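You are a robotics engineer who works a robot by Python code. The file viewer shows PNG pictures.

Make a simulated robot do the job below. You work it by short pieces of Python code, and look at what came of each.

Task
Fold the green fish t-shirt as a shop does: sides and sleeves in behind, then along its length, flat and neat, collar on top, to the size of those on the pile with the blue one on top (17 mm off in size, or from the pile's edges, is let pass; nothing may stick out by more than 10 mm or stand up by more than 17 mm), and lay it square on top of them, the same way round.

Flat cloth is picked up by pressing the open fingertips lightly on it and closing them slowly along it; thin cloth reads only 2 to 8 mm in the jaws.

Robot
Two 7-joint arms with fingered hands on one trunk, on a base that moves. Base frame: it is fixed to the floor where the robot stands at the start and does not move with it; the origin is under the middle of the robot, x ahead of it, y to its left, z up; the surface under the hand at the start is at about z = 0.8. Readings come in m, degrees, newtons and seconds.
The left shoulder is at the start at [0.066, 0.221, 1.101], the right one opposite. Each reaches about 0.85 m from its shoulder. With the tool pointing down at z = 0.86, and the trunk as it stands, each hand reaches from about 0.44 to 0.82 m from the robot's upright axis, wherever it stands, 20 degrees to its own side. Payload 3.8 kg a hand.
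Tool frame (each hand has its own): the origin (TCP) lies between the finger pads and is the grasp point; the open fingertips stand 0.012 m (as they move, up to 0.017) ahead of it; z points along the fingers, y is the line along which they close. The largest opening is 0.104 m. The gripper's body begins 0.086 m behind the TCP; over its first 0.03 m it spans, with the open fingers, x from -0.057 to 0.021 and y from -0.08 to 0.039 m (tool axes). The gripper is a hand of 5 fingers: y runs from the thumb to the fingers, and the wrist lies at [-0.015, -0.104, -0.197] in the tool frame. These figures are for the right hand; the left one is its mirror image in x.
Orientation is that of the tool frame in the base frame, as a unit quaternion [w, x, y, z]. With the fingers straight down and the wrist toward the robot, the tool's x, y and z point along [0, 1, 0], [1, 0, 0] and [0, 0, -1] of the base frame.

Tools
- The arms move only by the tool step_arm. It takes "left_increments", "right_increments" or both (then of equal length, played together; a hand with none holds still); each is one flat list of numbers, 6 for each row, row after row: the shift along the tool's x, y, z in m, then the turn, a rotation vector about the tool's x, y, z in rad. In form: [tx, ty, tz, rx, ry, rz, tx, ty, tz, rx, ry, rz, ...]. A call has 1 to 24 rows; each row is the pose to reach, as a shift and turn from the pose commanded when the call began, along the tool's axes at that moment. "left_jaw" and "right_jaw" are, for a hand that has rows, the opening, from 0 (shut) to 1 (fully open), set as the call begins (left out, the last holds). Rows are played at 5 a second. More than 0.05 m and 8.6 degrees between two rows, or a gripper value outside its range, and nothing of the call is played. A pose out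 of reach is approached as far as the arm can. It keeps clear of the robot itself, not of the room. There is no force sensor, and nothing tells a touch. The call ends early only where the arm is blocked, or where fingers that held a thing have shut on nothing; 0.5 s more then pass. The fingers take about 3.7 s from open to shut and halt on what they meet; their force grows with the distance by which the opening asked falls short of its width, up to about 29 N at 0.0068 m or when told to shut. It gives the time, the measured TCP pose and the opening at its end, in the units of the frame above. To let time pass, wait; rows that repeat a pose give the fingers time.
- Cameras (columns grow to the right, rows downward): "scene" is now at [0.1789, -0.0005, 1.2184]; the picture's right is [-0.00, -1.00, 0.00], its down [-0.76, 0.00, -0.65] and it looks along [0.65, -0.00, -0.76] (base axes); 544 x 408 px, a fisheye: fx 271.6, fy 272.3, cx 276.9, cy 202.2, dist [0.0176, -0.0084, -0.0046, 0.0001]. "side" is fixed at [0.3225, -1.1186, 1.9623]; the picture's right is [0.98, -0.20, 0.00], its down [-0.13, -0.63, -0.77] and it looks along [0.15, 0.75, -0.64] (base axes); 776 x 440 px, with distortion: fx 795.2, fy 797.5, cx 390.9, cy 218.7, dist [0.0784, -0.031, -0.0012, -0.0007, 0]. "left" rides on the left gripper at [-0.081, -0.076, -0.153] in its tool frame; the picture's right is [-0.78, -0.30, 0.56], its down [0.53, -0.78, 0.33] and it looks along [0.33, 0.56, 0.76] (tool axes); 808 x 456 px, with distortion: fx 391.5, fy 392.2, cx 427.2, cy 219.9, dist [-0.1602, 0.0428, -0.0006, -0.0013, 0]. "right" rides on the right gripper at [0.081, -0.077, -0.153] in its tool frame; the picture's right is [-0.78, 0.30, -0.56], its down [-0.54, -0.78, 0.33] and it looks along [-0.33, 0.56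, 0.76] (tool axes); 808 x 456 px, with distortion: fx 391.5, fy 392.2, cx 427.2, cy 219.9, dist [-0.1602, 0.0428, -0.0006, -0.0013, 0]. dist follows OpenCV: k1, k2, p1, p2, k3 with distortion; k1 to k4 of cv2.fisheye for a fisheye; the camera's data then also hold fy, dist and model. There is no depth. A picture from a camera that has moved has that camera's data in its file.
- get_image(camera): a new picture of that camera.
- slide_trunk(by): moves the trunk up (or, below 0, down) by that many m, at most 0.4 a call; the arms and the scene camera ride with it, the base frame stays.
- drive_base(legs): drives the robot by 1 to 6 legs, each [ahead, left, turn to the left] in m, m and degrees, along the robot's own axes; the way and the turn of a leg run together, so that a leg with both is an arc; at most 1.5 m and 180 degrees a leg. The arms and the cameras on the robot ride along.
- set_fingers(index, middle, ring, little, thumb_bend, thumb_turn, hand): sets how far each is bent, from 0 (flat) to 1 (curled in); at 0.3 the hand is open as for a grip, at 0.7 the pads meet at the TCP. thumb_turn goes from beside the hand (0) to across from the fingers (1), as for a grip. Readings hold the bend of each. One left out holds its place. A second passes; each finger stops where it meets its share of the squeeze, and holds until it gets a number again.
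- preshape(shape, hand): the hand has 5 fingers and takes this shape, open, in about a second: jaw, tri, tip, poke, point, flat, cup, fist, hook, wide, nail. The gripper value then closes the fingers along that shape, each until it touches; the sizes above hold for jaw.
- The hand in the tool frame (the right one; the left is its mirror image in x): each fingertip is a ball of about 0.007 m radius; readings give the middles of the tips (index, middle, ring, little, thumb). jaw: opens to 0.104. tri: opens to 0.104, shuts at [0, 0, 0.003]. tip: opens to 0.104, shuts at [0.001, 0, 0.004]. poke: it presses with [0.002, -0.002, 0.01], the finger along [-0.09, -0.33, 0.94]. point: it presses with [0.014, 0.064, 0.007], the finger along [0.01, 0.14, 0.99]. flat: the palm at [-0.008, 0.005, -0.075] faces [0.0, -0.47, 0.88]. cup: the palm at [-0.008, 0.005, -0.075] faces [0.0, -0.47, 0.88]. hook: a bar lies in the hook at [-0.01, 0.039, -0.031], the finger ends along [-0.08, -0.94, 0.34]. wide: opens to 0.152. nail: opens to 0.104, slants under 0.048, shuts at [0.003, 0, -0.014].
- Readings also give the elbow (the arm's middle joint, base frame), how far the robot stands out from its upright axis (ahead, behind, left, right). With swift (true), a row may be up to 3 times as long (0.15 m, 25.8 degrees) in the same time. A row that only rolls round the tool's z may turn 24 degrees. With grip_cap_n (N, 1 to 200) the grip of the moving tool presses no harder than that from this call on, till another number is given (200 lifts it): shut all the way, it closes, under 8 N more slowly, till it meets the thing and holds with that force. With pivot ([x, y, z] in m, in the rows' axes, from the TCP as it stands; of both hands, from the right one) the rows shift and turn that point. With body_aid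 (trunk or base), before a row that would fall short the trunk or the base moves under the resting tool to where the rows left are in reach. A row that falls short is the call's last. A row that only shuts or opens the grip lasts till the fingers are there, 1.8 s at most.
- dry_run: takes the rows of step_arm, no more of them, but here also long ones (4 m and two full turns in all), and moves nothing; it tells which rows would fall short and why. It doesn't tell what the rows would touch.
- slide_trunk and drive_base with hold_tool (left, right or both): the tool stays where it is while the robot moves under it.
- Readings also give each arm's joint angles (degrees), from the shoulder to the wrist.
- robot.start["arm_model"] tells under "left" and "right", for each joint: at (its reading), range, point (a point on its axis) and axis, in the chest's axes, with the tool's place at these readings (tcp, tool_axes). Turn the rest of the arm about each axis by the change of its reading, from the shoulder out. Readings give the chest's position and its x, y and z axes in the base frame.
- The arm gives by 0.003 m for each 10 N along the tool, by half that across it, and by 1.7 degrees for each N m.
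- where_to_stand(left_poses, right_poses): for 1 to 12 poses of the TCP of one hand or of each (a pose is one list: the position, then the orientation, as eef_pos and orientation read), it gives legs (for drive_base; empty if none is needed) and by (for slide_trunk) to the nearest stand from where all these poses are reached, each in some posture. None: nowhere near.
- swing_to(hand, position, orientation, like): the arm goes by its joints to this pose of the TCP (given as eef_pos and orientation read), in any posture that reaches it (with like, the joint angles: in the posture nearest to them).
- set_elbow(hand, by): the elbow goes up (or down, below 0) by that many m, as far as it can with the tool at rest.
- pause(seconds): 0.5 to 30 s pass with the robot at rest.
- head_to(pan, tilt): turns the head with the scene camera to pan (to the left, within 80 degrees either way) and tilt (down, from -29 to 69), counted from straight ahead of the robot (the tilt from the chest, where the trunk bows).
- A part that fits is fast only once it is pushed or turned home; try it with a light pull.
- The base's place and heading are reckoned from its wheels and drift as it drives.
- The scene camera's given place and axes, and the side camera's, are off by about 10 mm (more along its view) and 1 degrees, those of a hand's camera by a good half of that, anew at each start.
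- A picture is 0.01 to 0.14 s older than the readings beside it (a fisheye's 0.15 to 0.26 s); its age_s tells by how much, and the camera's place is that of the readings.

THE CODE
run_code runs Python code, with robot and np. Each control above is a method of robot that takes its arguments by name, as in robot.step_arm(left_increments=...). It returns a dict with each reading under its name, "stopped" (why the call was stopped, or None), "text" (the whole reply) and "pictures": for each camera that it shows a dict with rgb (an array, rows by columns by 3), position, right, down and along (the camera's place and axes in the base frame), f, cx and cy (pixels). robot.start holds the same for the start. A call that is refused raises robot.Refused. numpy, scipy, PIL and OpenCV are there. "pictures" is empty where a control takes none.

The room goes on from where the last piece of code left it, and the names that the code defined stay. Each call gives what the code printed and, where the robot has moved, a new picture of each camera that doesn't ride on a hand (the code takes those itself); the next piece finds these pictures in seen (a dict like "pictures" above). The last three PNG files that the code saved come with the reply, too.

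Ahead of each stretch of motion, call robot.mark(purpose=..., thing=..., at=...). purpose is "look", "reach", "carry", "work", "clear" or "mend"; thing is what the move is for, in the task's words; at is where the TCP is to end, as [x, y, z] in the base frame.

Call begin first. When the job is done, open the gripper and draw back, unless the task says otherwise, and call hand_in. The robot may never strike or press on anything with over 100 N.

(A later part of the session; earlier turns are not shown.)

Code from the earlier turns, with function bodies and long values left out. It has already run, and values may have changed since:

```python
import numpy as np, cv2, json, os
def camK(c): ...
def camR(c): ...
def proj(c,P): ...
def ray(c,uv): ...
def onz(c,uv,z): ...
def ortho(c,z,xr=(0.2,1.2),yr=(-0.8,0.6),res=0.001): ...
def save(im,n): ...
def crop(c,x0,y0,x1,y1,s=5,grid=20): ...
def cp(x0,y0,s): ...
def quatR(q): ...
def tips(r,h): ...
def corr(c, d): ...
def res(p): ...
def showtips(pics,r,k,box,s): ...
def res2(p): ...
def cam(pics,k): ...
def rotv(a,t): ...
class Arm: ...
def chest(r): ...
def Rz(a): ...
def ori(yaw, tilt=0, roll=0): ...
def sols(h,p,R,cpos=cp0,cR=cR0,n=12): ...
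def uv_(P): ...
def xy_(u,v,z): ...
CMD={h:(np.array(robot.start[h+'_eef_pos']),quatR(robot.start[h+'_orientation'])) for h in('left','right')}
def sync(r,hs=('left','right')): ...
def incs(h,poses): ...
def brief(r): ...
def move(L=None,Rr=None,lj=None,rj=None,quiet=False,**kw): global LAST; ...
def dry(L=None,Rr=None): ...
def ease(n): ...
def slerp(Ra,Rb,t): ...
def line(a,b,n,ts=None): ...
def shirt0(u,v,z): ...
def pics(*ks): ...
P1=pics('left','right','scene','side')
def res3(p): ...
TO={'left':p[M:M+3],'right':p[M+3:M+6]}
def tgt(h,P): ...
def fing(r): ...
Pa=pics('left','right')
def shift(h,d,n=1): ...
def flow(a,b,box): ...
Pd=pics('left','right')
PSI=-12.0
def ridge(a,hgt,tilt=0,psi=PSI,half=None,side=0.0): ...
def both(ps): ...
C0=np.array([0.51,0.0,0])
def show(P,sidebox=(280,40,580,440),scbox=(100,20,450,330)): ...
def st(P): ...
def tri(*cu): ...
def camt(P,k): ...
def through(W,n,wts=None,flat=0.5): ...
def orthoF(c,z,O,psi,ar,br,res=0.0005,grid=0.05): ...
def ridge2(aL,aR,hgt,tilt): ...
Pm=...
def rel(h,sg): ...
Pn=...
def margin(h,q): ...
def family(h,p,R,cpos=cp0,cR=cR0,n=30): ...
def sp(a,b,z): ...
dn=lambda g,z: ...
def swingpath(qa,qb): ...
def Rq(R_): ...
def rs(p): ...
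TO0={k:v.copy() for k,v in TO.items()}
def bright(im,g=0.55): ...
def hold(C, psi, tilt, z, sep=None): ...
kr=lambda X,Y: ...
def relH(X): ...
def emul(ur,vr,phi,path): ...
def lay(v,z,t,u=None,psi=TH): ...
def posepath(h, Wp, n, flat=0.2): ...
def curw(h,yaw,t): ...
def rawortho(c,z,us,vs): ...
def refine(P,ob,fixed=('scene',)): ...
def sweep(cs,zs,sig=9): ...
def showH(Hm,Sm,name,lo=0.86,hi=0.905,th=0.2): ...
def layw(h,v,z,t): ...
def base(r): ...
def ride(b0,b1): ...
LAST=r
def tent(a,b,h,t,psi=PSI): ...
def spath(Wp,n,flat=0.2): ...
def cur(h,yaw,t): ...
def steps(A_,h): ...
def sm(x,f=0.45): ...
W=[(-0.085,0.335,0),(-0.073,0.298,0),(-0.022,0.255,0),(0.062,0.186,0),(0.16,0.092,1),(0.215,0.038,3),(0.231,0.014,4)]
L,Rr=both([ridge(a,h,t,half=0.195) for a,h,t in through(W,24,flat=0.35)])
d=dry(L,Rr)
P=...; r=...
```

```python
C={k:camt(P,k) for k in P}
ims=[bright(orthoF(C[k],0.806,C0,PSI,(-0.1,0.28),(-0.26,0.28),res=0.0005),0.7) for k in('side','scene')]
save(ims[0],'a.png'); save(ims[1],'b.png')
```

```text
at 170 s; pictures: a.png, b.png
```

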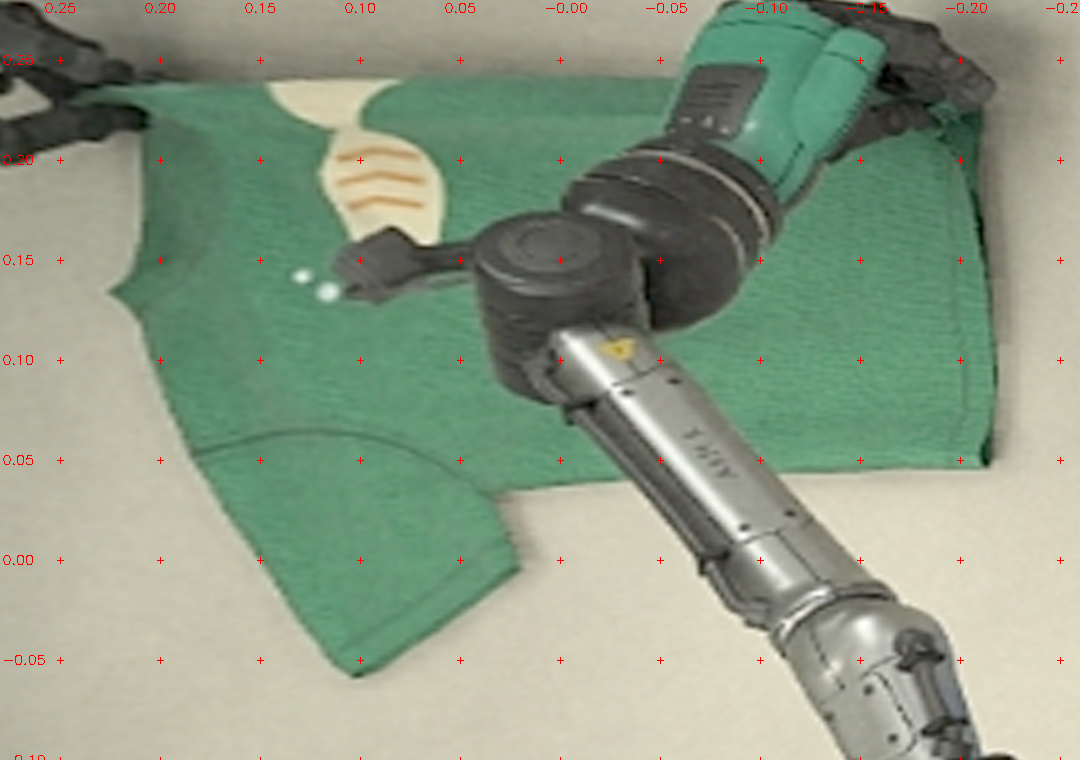

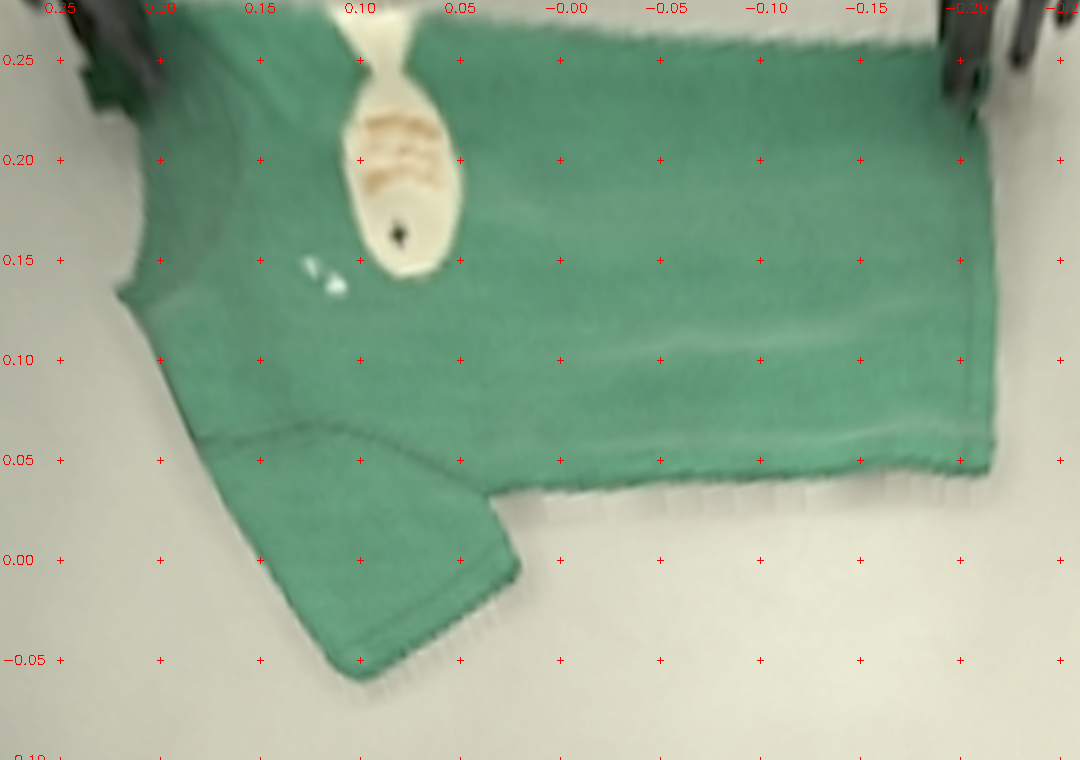

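```python
l0=cur('left',PSI,4); r0=cur('right',PSI,4); Y=PSI+3.2
L=[CMD['left']]*3+spath([l0,(l0[0]-0.002,l0[1]+0.004,0.868,PSI,3),(0.19,0.194,0.915,PSI+1,1),(0.14,0.183,0.925,PSI+2.5,0),(0.103,0.178,0.90,Y,0)],15)
Rr=[CMD['right']]*3+spath([r0,(r0[0]-0.002,r0[1]-0.004,0.862,PSI,3),(0.195,-0.2,0.91,PSI+1,1),(0.155,-0.198,0.92,PSI+2.5,0),(0.123,-0.198,0.895,Y,0)],15)
d=dry(L,Rr)
if 'short' not in d['text']:
    robot.mark(purpose="reach",thing="green fish t-shirt: near fold line at shoulder and hem",at=[float(x) for x in sp(0.113,-0.01,0.815)])
    r=move(L,Rr,0.45,0.45)
    P=pics('scene','side','left','right'); C={k:camt(P,k) for k in P}
    ims=[bright(orthoF(C[k],0.806,C0,PSI,(-0.02,0.28),(-0.26,0.28),res=0.0005),0.7) for k in('left','right','side','scene')]
    save(np.vstack(ims[:2]),'a.png'); save(np.vstack(ims[2:]),'b.png')
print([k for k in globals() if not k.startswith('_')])
```

```text
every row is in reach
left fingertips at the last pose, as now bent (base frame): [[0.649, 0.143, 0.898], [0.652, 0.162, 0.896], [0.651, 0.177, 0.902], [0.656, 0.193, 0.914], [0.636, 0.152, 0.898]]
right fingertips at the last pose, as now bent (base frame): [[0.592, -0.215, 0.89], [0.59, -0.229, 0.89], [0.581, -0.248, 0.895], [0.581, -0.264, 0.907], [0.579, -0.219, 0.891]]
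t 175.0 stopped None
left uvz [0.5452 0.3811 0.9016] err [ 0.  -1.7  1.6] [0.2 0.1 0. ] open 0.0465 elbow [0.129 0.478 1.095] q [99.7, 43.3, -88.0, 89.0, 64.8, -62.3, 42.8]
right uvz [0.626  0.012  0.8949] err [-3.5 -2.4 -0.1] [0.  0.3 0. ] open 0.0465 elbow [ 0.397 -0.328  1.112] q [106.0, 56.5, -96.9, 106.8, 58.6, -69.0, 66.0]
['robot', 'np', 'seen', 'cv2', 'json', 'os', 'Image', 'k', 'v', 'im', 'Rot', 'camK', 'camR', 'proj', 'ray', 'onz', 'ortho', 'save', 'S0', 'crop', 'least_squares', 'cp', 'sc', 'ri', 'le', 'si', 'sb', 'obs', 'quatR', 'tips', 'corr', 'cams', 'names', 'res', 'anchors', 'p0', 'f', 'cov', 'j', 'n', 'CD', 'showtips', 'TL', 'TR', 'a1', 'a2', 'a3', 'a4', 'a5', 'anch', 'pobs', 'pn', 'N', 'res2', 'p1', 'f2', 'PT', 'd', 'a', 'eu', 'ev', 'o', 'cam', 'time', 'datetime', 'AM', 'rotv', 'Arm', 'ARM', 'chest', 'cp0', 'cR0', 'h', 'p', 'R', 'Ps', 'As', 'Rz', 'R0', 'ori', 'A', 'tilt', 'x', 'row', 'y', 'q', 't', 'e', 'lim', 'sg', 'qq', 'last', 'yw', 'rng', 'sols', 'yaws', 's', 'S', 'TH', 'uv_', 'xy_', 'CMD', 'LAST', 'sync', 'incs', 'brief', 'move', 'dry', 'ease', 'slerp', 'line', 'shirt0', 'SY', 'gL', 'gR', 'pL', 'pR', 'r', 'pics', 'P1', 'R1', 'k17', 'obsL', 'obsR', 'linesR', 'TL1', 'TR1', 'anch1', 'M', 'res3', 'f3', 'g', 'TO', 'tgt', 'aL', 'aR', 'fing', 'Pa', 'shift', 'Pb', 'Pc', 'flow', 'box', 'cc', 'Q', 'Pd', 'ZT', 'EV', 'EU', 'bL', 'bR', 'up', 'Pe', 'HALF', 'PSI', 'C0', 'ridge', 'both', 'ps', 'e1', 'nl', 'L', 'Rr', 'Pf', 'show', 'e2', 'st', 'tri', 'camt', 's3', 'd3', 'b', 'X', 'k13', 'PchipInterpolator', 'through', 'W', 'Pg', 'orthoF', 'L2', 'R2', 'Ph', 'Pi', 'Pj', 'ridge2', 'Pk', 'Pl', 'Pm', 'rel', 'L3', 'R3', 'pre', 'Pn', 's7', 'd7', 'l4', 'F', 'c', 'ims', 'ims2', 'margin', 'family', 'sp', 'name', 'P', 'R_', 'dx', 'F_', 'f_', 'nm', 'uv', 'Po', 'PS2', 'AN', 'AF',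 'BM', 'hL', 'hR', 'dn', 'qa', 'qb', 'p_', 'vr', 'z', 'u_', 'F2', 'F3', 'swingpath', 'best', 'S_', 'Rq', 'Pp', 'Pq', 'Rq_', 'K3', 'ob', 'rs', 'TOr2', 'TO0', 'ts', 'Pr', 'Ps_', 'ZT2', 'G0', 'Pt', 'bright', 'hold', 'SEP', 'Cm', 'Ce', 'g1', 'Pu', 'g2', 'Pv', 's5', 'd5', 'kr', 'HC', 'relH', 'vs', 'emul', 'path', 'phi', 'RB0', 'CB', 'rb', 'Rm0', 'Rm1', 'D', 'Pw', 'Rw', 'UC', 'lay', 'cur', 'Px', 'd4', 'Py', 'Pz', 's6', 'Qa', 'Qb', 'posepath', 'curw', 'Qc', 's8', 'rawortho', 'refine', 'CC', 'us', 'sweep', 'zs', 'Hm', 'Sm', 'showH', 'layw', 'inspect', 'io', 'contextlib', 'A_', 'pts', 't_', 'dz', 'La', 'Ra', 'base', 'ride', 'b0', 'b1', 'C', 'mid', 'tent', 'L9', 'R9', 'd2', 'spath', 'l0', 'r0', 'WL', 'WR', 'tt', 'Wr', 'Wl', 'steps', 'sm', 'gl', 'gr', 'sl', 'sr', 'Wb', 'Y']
at 175 s; pictures: scene, side, a.png, b.png
```

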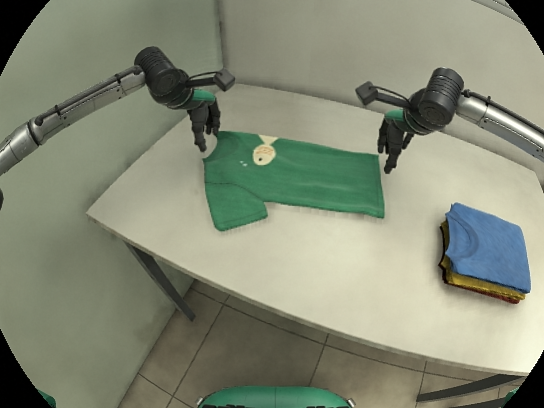

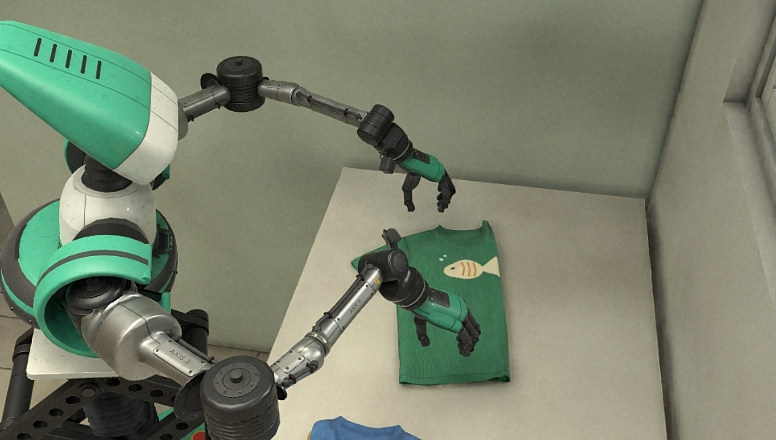

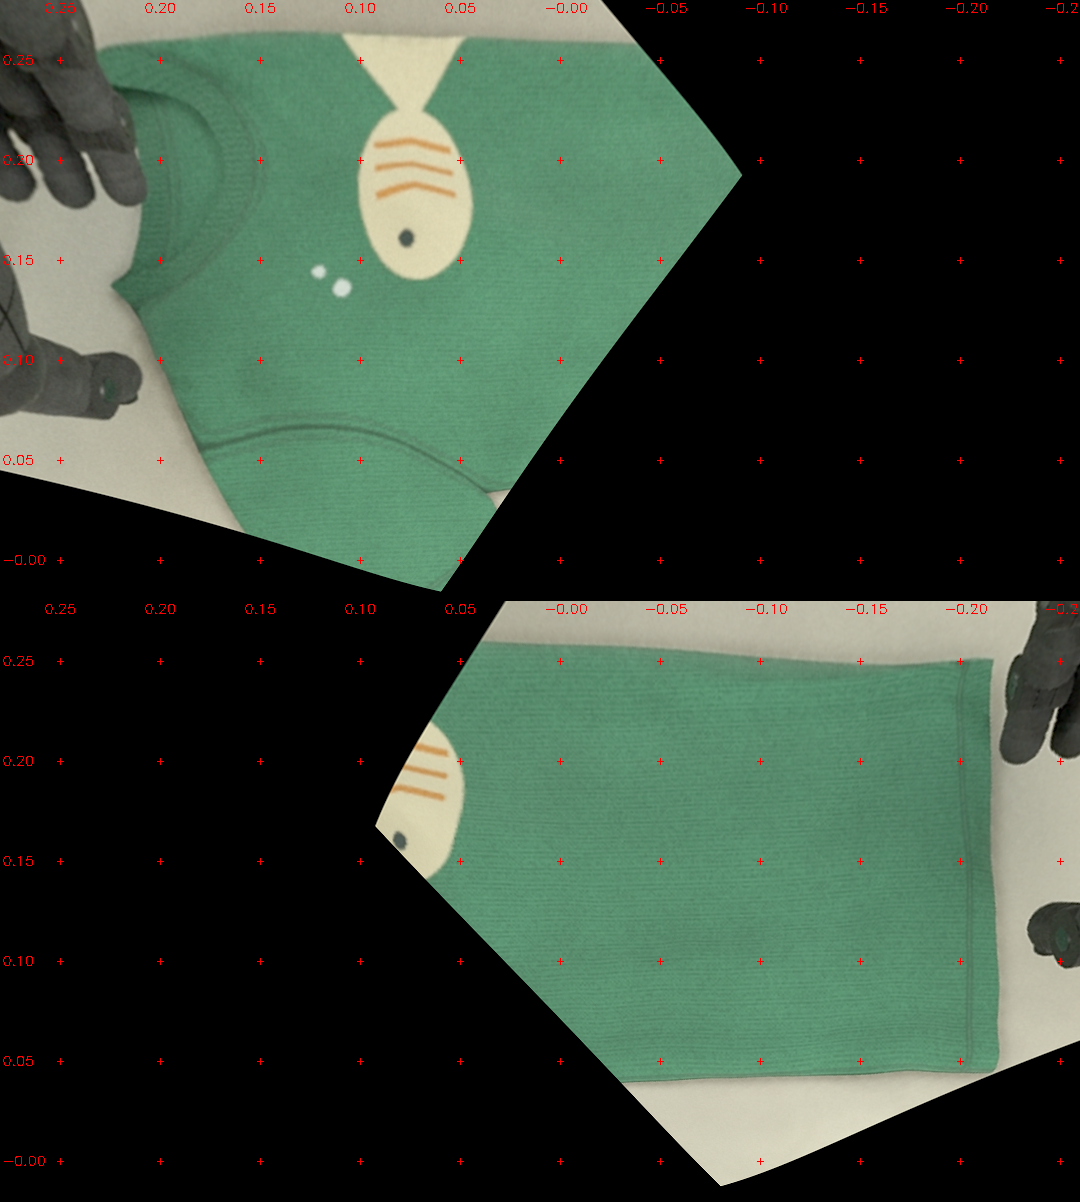

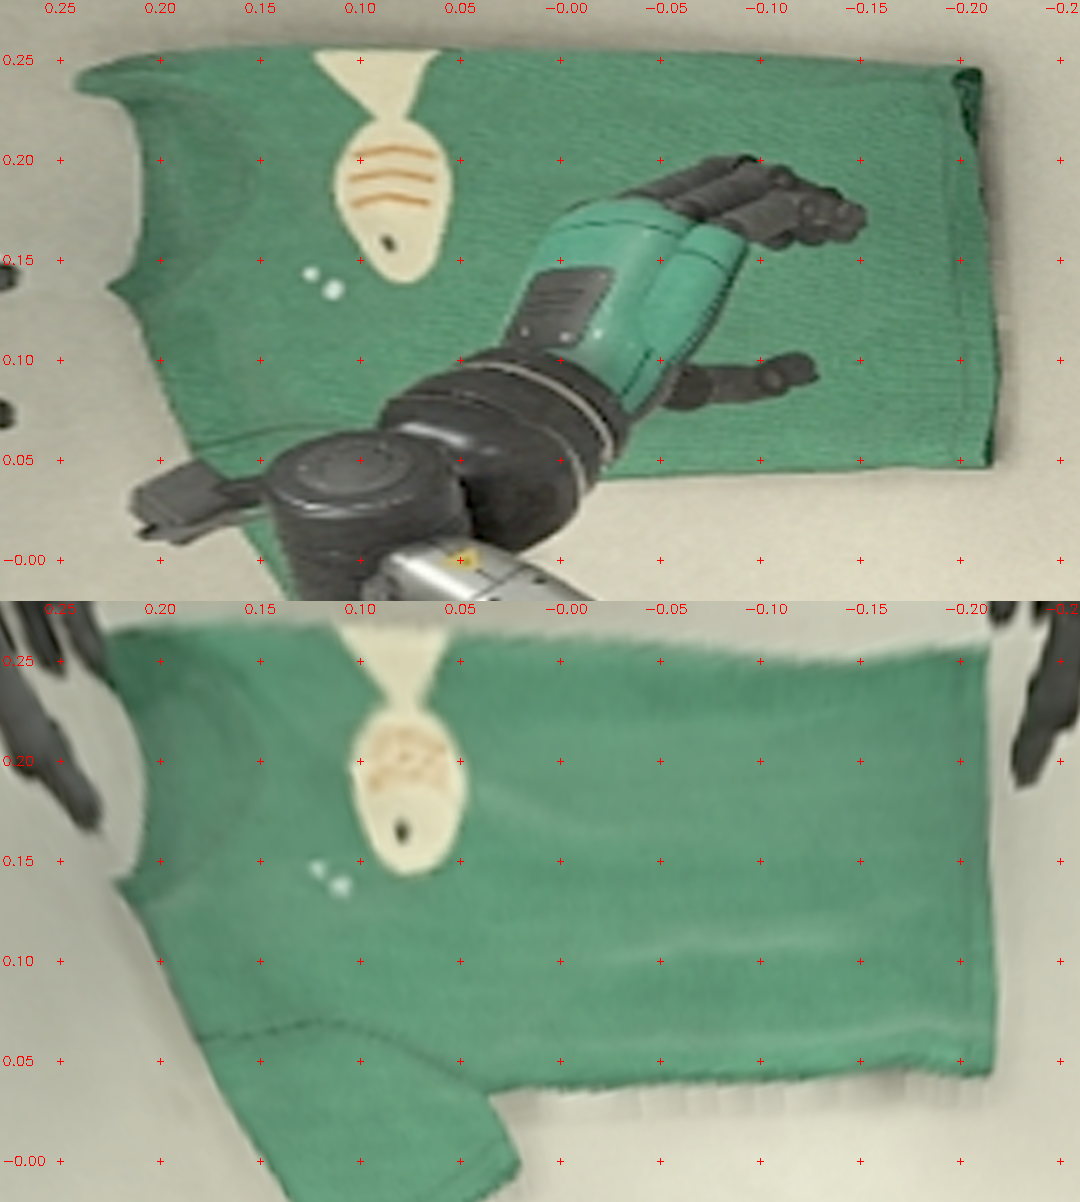

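```python
def tcp_of(Pq_,h):
    c=Pq_[h]; Rc=np.array([c['right'],c['down'],c['along']])   # rows: camera axes in base
    c0=P[h]; Rc0=np.array([c0['right'],c0['down'],c0['along']]); Rt0=quatR(LAST[h+'_orientation'])
    Rt=Rc.T@Rc0@Rt0; off=Rt0.T@(np.array(c0['position'])-np.array(LAST[h+'_eef_pos']))
    return np.array(c['position'])-Rt@off,Rt
for nm in ['P1','Pa','Pb','Pc','Pd','Pe','Pf','Pg','Ph','Pi','Pj','Pk','Pl','Pm','Pn','Po']:
    Q_=globals()[nm]
    try: print(nm,list(Q_),[(st(tcp_of(Q_,h)[0]+TO0[h]).tolist(),round(float(np.degrees(np.arctan2(*tcp_of(Q_,h)[1][[1,0],1]))),1),round(float(np.degrees(np.arccos(-tcp_of(Q_,h)[1][2,2]))),1)) for h in('left','right') if h in Q_])
    except Exception as e: print(nm,'x',e)
```

```text
P1 ['left', 'right', 'scene', 'side'] [([0.1196, 0.1901, 0.0431], -27.8, 0.8), ([0.0165, -0.1777, 0.0472], -27.8, 0.2)]
code89:9: RuntimeWarning: invalid value encountered in arccos
  try: print(nm,list(Q_),[(st(tcp_of(Q_,h)[0]+TO0[h]).tolist(),round(float(np.degrees(np.arctan2(*tcp_of(Q_,h)[1][[1,0],1]))),1),round(float(np.degrees(np.arccos(-tcp_of(Q_,h)[1][2,2]))),1)) for h in('left','right') if h in Q_])
Pa ['left', 'right'] [([0.1188, 0.1917, 0.0147], -27.8, 0.8), ([0.0129, -0.1793, 0.0144], -27.8, nan)]
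Pb ['left', 'right'] [([0.1192, 0.1915, 0.0134], -27.8, 0.8), ([0.0124, -0.1794, 0.0122], -27.8, nan)]
Pc ['left', 'right'] [([0.1189, 0.1915, 0.0132], -27.8, 0.4), ([0.0125, -0.1792, 0.0118], -27.8, 0.1)]
Pd ['left', 'right'] [([0.118, 0.1913, 0.0139], -27.9, 0.7), ([0.0122, -0.179, 0.0124], -27.8, 0.6)]
Pe ['left', 'right', 'side', 'scene'] [([0.1194, 0.1925, 0.1035], -27.8, 0.6), ([0.0121, -0.1796, 0.1023], -27.9, 0.1)]
Pf ['left', 'right', 'side', 'scene'] [([0.0002, 0.1936, 0.3987], -12.2, 9.9), ([-0.0003, -0.1938, 0.3964], -12.1, 10.0)]
Pg ['left', 'right', 'side', 'scene'] [([0.2051, 0.194, 0.1732], -12.0, 22.0), ([0.205, -0.1937, 0.1716], -12.0, 22.1)]
Ph ['left', 'right', 'side', 'scene'] [([0.1, 0.1939, 0.0706], -12.1, 51.9), ([0.0997, -0.1936, 0.0688], -11.4, 51.8)]
Pi ['left', 'right', 'side', 'scene'] [([0.0312, 0.194, 0.022], -11.8, 44.2), ([0.031, -0.1942, 0.0209], -12.0, 44.1)]
Pj ['left', 'right', 'side', 'scene'] [([0.2322, 0.1937, 0.1731], -12.0, 25.2), ([0.2323, -0.1939, 0.1717], -12.1, 25.2)]
Pk ['left', 'right', 'side', 'scene'] [([0.0929, 0.1938, 0.0995], -11.3, 51.7), ([0.0987, -0.1938, 0.0977], -11.2, 52.0)]
Pl ['left', 'right', 'side', 'scene'] [([0.063, 0.1938, 0.1031], -11.2, 49.9), ([0.0675, -0.1937, 0.102], -11.3, 50.2)]
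Pm ['left', 'right', 'side', 'scene'] [([0.0237, 0.194, 0.0216], -11.9, 43.1), ([0.0248, -0.1937, 0.0202], -11.8, 43.2)]
Pn ['left', 'right', 'side', 'scene'] [([0.0384, 0.2423, 0.1228], -12.0, 8.0), ([0.0348, -0.2419, 0.1206], -11.9, 8.3)]
Po ['scene'] []
at 175 s; pictures: none, as the robot has not moved
```

```python
def camt0(Q_,k):
    c=cam(Q_,k)
    if k in TO0: c['position']=c['position']+TO0[k]
    return c
oL=sp(0.1189,0.1915,0); oR=sp(0.0125,-0.1792,0); ps1=PSI+np.degrees(np.arctan2(-(0.1189-0.0125),0.1915+0.1792)); print(ps1)
ims=[]
for Q_ in(P1,Pa,Pd):
    ims.append(np.hstack([bright(orthoF(camt0(Q_,'left'),0.805,oL,ps1,(-0.09,0.09),(-0.15,0.07),res=0.0004,grid=0.02),0.7),bright(orthoF(camt0(Q_,'right'),0.805,oR,ps1,(-0.09,0.09),(-0.07,0.15),res=0.0004,grid=0.02),0.7)]))
save(np.vstack(ims),'a.png')
```

```text
-28.014778511288167
at 175 s; pictures: a.png
```

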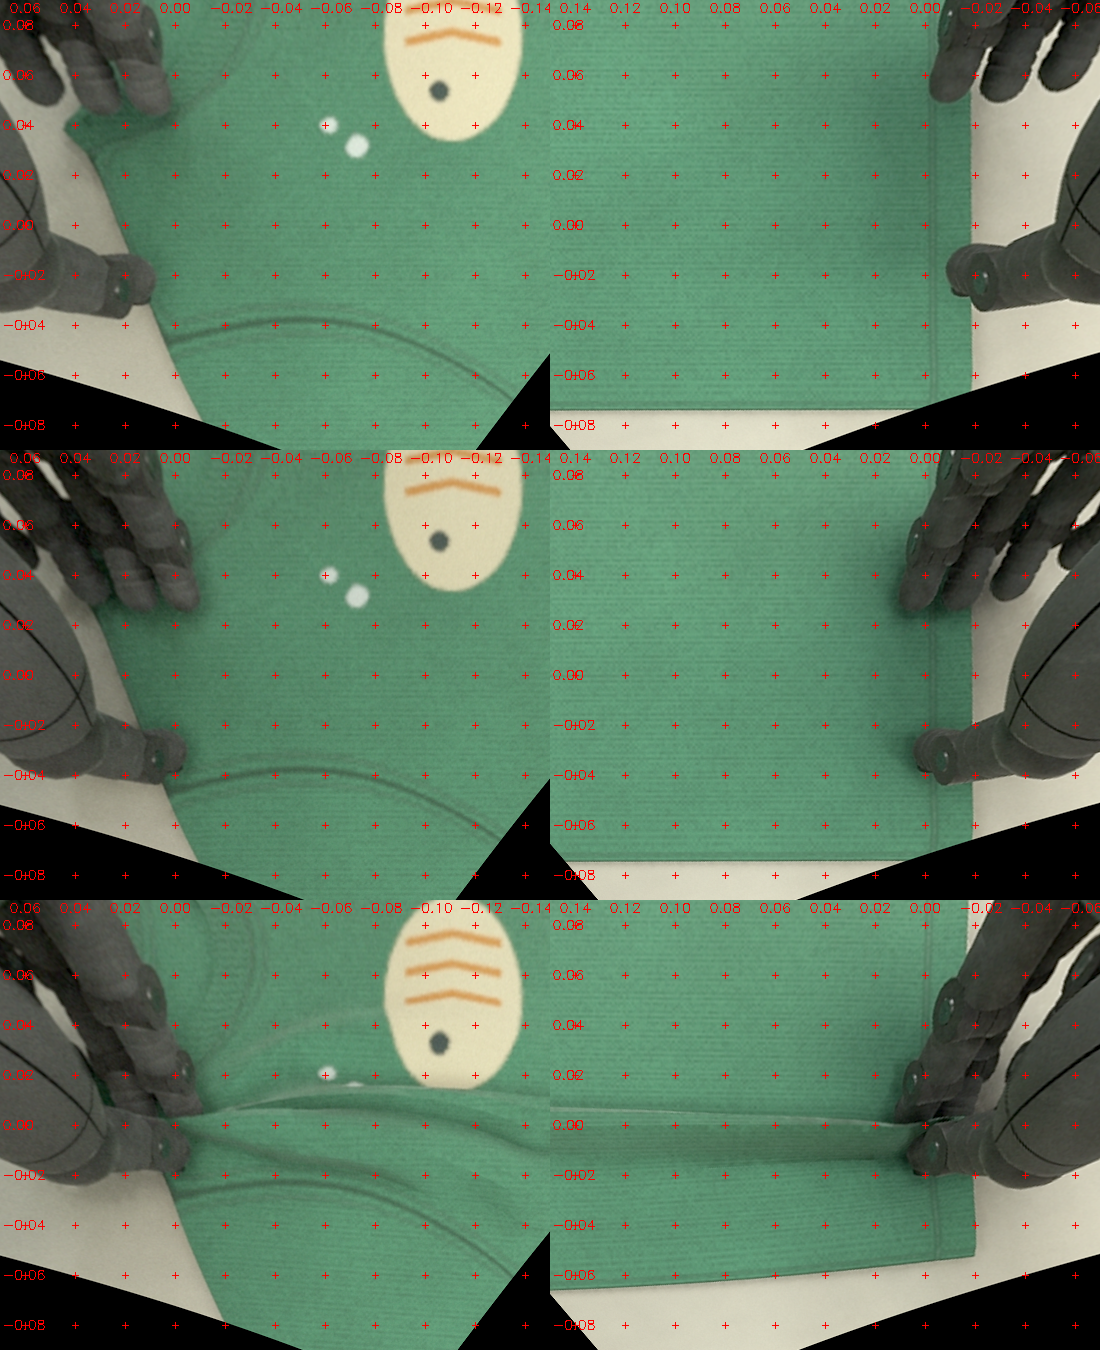

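```python
ims=[bright(orthoF(camt0(Pn,k),0.812,C0,PSI,(-0.04,0.22),(-0.26,0.28),res=0.0005,grid=0.02),0.7) for k in('left','right','side','scene')]
save(np.vstack(ims[:2]),'a.png'); save(np.vstack(ims[2:]),'b.png')
ims=[bright(orthoF(camt0(Pm,k),0.812,C0,PSI,(-0.04,0.22),(-0.26,0.28),res=0.0005,grid=0.02),0.7) for k in('side','scene')]
save(np.vstack(ims),'c.png')
```

```text
at 175 s; pictures: a.png, b.png, c.png
```

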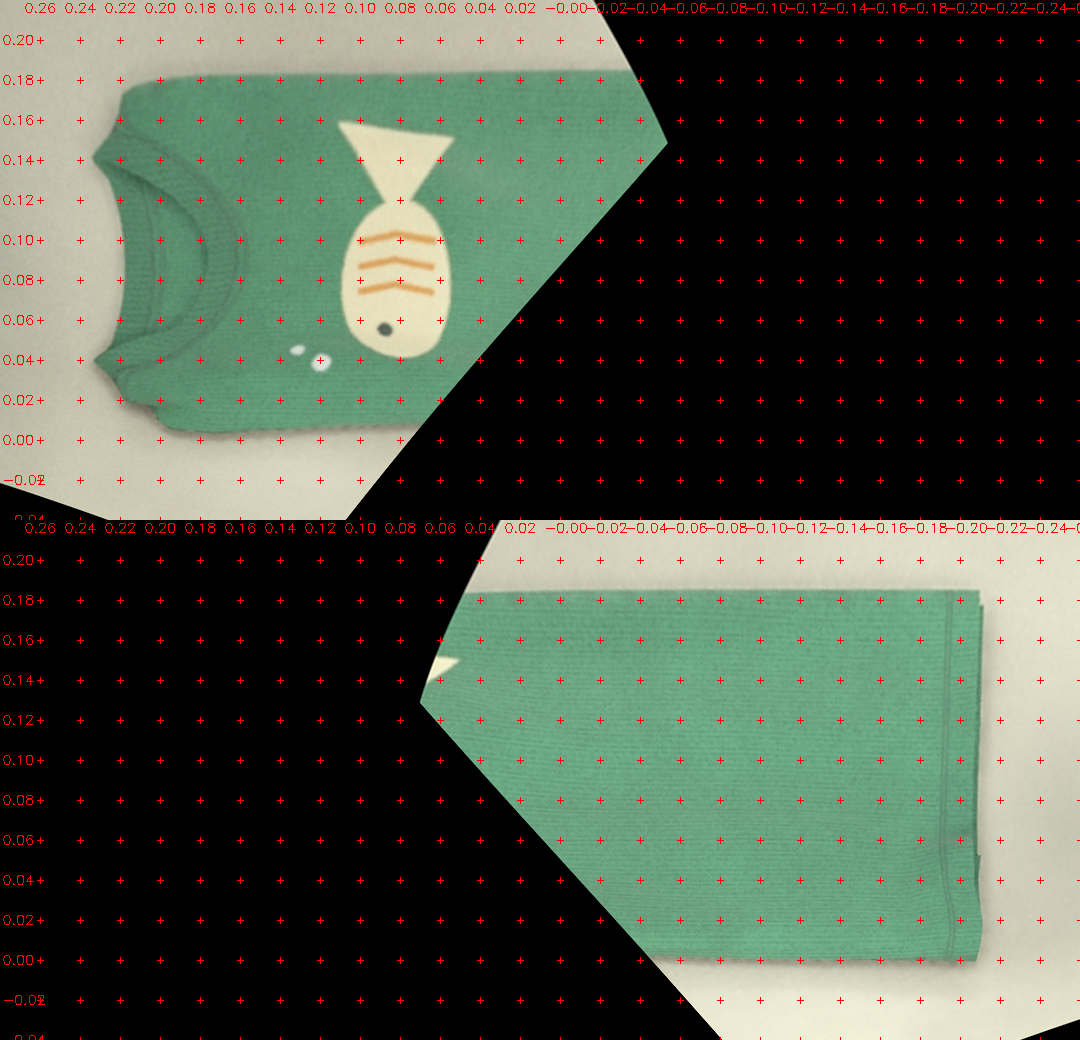

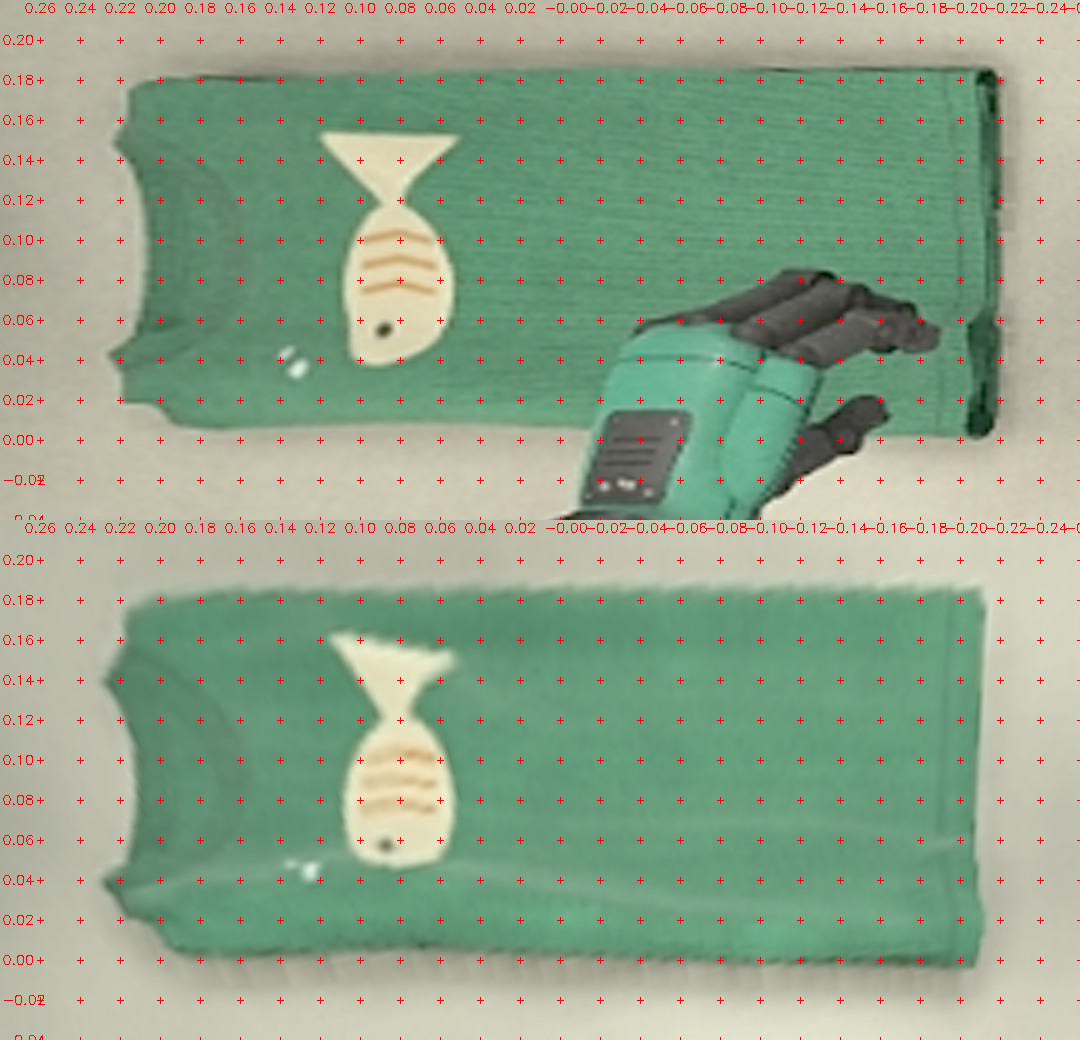

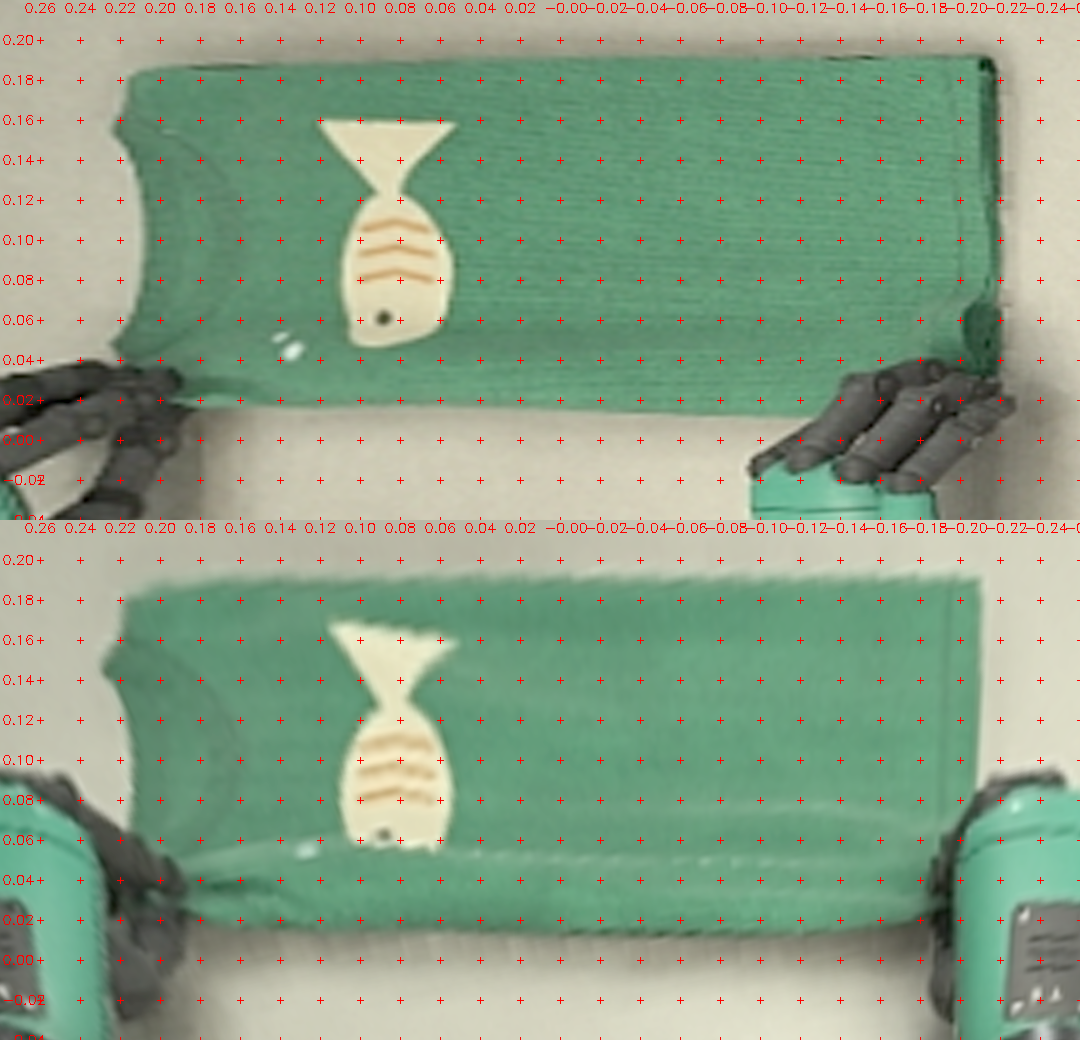

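```python
Y=PSI+2.6; U3=Rz(Y)@[1,0,0]; V3=Rz(Y)@[0,1,0]
PIN={'left':sp(0.1065,0.180,0),'right':sp(0.1235,-0.199,0)}
THB={h:np.array(LAST[h+'_fingertips'][4]) for h in PIN}; print(THB)
def thumbpose(h,d,zb,t):
    # d: shift of the pinch line along U3, zb: told height of the thumb's underside
    T=PIN[h]-TO[h]+d*U3+ori(Y)@np.r_[THB[h][:2],0]; T[2]=zb+0.007
    R_=ori(Y,t); return (T-R_@THB[h],R_)
ZB={'left':0.8030,'right':0.7978}
PA=P
path={}
for h in PIN:
    zc=tips(LAST,h)[4,2]-0.007; k=np.arange(1,11)/10; s=sm(k,0.1)
    end=thumbpose(h,0,ZB[h],20); p0_=CMD[h][0]
    path[h]=[]
    for x in s:
        q=thumbpose(h,0,zc+(ZB[h]-zc)*x,20*min(1,x*1.25)); st0=thumbpose(h,0,zc,0)[0]
        path[h].append((q[0]+(p0_-st0)*max(0,1-1.5*x),q[1]))
L,Rr=path['left'],path['right']; print(steps(L,'left'),steps(Rr,'right'))
d=dry(L,Rr)
if 'short' not in d['text']:
    r=move(L,Rr); fing(r)
    PB=pics('left','right'); save(np.vstack([bright(PB[k]['rgb'],0.7) for k in PB]),'a.png')
```

```text
{'left': array([-0.0005, -0.0318,  0.0034]), 'right': array([-0.0005, -0.0301,  0.0031])}
(np.float64(0.0109), np.float64(3.7)) (np.float64(0.0112), np.float64(3.7))
every row is in reach
left fingertips at the last pose, as now bent (base frame): [[0.677, 0.143, 0.832], [0.679, 0.16, 0.832], [0.682, 0.177, 0.837], [0.682, 0.192, 0.849], [0.62, 0.159, 0.812]]
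right fingertips at the last pose, as now bent (base frame): [[0.61, -0.223, 0.824], [0.608, -0.24, 0.825], [0.604, -0.255, 0.828], [0.599, -0.271, 0.84], [0.552, -0.219, 0.805]]
t 177.9 stopped None
left uvz [0.5441 0.3842 0.8267] err [-1.1 -1.7  2.6] [0.1 0.3 0.1] open 0.0462 elbow [0.085 0.494 1.044] q [85.3, 51.2, -90.4, 100.8, 25.1, -44.3, 69.1]
right uvz [0.6206 0.0081 0.8191] err [-4.1 -1.9  1.1] [0.  0.2 0. ] open 0.0469 elbow [ 0.385 -0.345  1.072] q [93.9, 60.2, -104.8, 117.1, 16.0, -63.1, 93.4]
left [0.52, 0.52, 0.52, 0.52, 0.52, 1.0] [[-6.2, 29.9, 3.4], [11.1, 29.6, 4.0], [27.6, 30.6, 0.0], [43.0, 32.8, -12.3], [-0.2, -30.9, 2.7]] tipz [0.8266 0.8259 0.83   0.8424 0.8068]
right [0.52, 0.52, 0.52, 0.52, 0.52, 1.0] [[5.9, 29.7, 4.4], [-11.1, 31.2, 4.7], [-26.2, 31.4, 0.1], [-43.3, 33.1, -12.1], [-0.5, -30.1, 3.1]] tipz [0.818  0.8182 0.8226 0.8347 0.799 ]
at 178 s; pictures: scene, side, a.png
```

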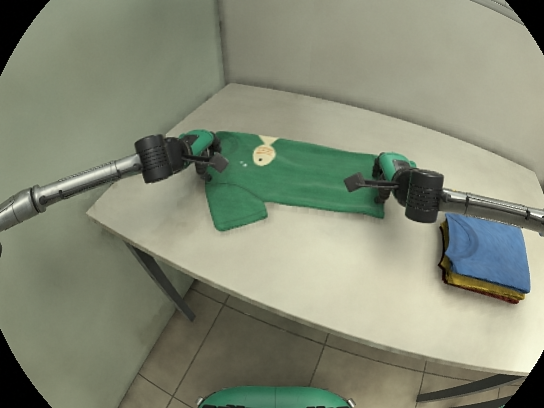

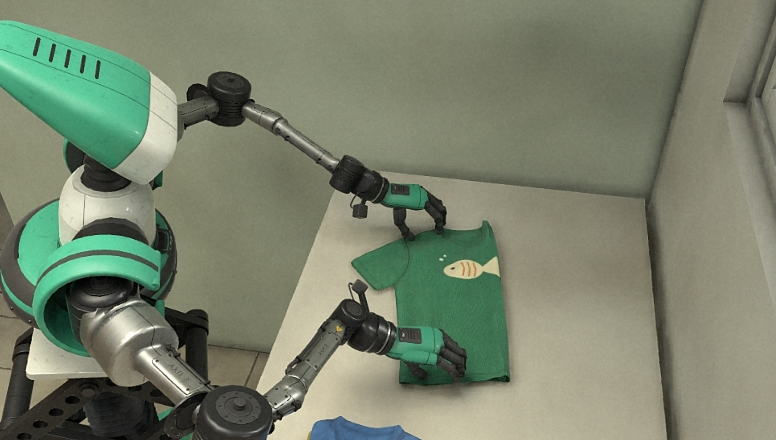

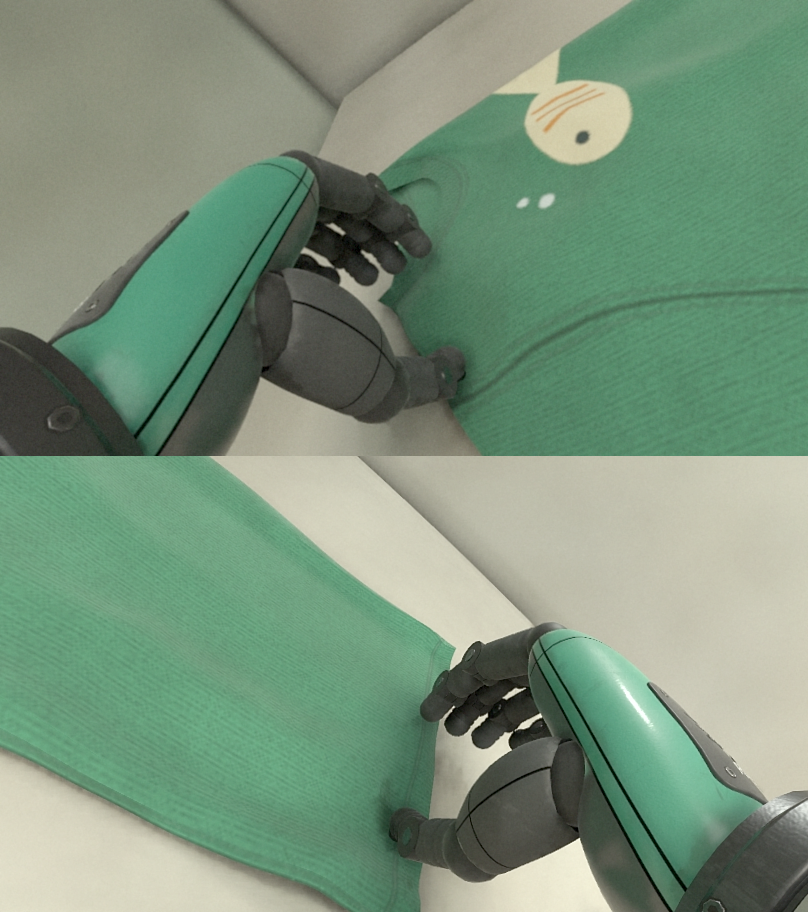

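```python
robot.mark(purpose="work",thing="green fish t-shirt: draw the top layer off the far flap",at=[float(x) for x in sp(0.065,-0.012,0.82)])
ZB={'left':0.8024,'right':0.7970}; s=sm(np.arange(1,12)/11,0.3)
L=[thumbpose('left',-0.048*x,ZB['left'],20) for x in s]; Rr=[thumbpose('right',-0.048*x,ZB['right'],20) for x in s]
d=dry(L,Rr)
if 'short' not in d['text']:
    r=move(L,Rr); fing(r)
    PC=pics('left','right','scene','side')
    rows=[]
    for Q_,dd in((PB,0),(PC,-0.048)):
        rows.append(np.hstack([bright(orthoF(camt(Q_,'left'),0.805,PIN['left']+dd*U3,Y,(-0.09,0.11),(-0.15,0.07),res=0.0004,grid=0.02),0.7),bright(orthoF(camt(Q_,'right'),0.805,PIN['right']+dd*U3,Y,(-0.09,0.11),(-0.07,0.15),res=0.0004,grid=0.02),0.7)]))
    save(np.vstack(rows),'a.png'); save(bright(orthoF(camt(PC,'scene'),0.806,C0,PSI,(-0.12,0.28),(-0.26,0.28),res=0.0005),0.7),'b.png'); save(crop(bright(PC['side']['rgb'],0.7),330,200,530,400,5),'c.png')
```

```text
every row is in reach
left fingertips at the last pose, as now bent (base frame): [[0.629, 0.151, 0.832], [0.632, 0.168, 0.832], [0.634, 0.185, 0.836], [0.635, 0.2, 0.848], [0.573, 0.167, 0.812]]
right fingertips at the last pose, as now bent (base frame): [[0.562, -0.215, 0.824], [0.56, -0.232, 0.824], [0.556, -0.247, 0.828], [0.552, -0.263, 0.84], [0.504, -0.211, 0.804]]
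t 180.4 stopped None
left uvz [0.497  0.3737 0.8266] err [-1.3 -1.7  3.1] [0.1 0.3 0.1] open 0.0469 elbow [0.051 0.505 1.048] q [83.7, 58.3, -91.1, 112.0, 20.7, -47.6, 73.3]
right uvz [ 0.5741 -0.0019  0.8202] err [-3.6 -1.6  3. ] [ 0.1  0.1 -0.1] open 0.0475 elbow [ 0.371 -0.363  1.069] q [91.6, 64.3, -104.9, 126.7, 12.2, -68.7, 95.7]
left [0.52, 0.52, 0.52, 0.52, 0.52, 1.0] [[-6.2, 29.9, 3.4], [11.1, 29.6, 4.0], [27.6, 30.6, 0.0], [43.0, 32.8, -12.3], [0.2, -32.3, 3.3]] tipz [0.8265 0.8258 0.8299 0.8423 0.8056]
right [0.52, 0.52, 0.52, 0.52, 0.52, 1.0] [[5.9, 29.7, 4.4], [-11.1, 31.2, 4.7], [-26.2, 31.4, 0.1], [-43.3, 33.1, -12.1], [0.0, -32.3, 2.8]] tipz [0.8191 0.8194 0.8237 0.8357 0.7996]
at 180 s; pictures: scene, side, a.png, b.png, c.png
```

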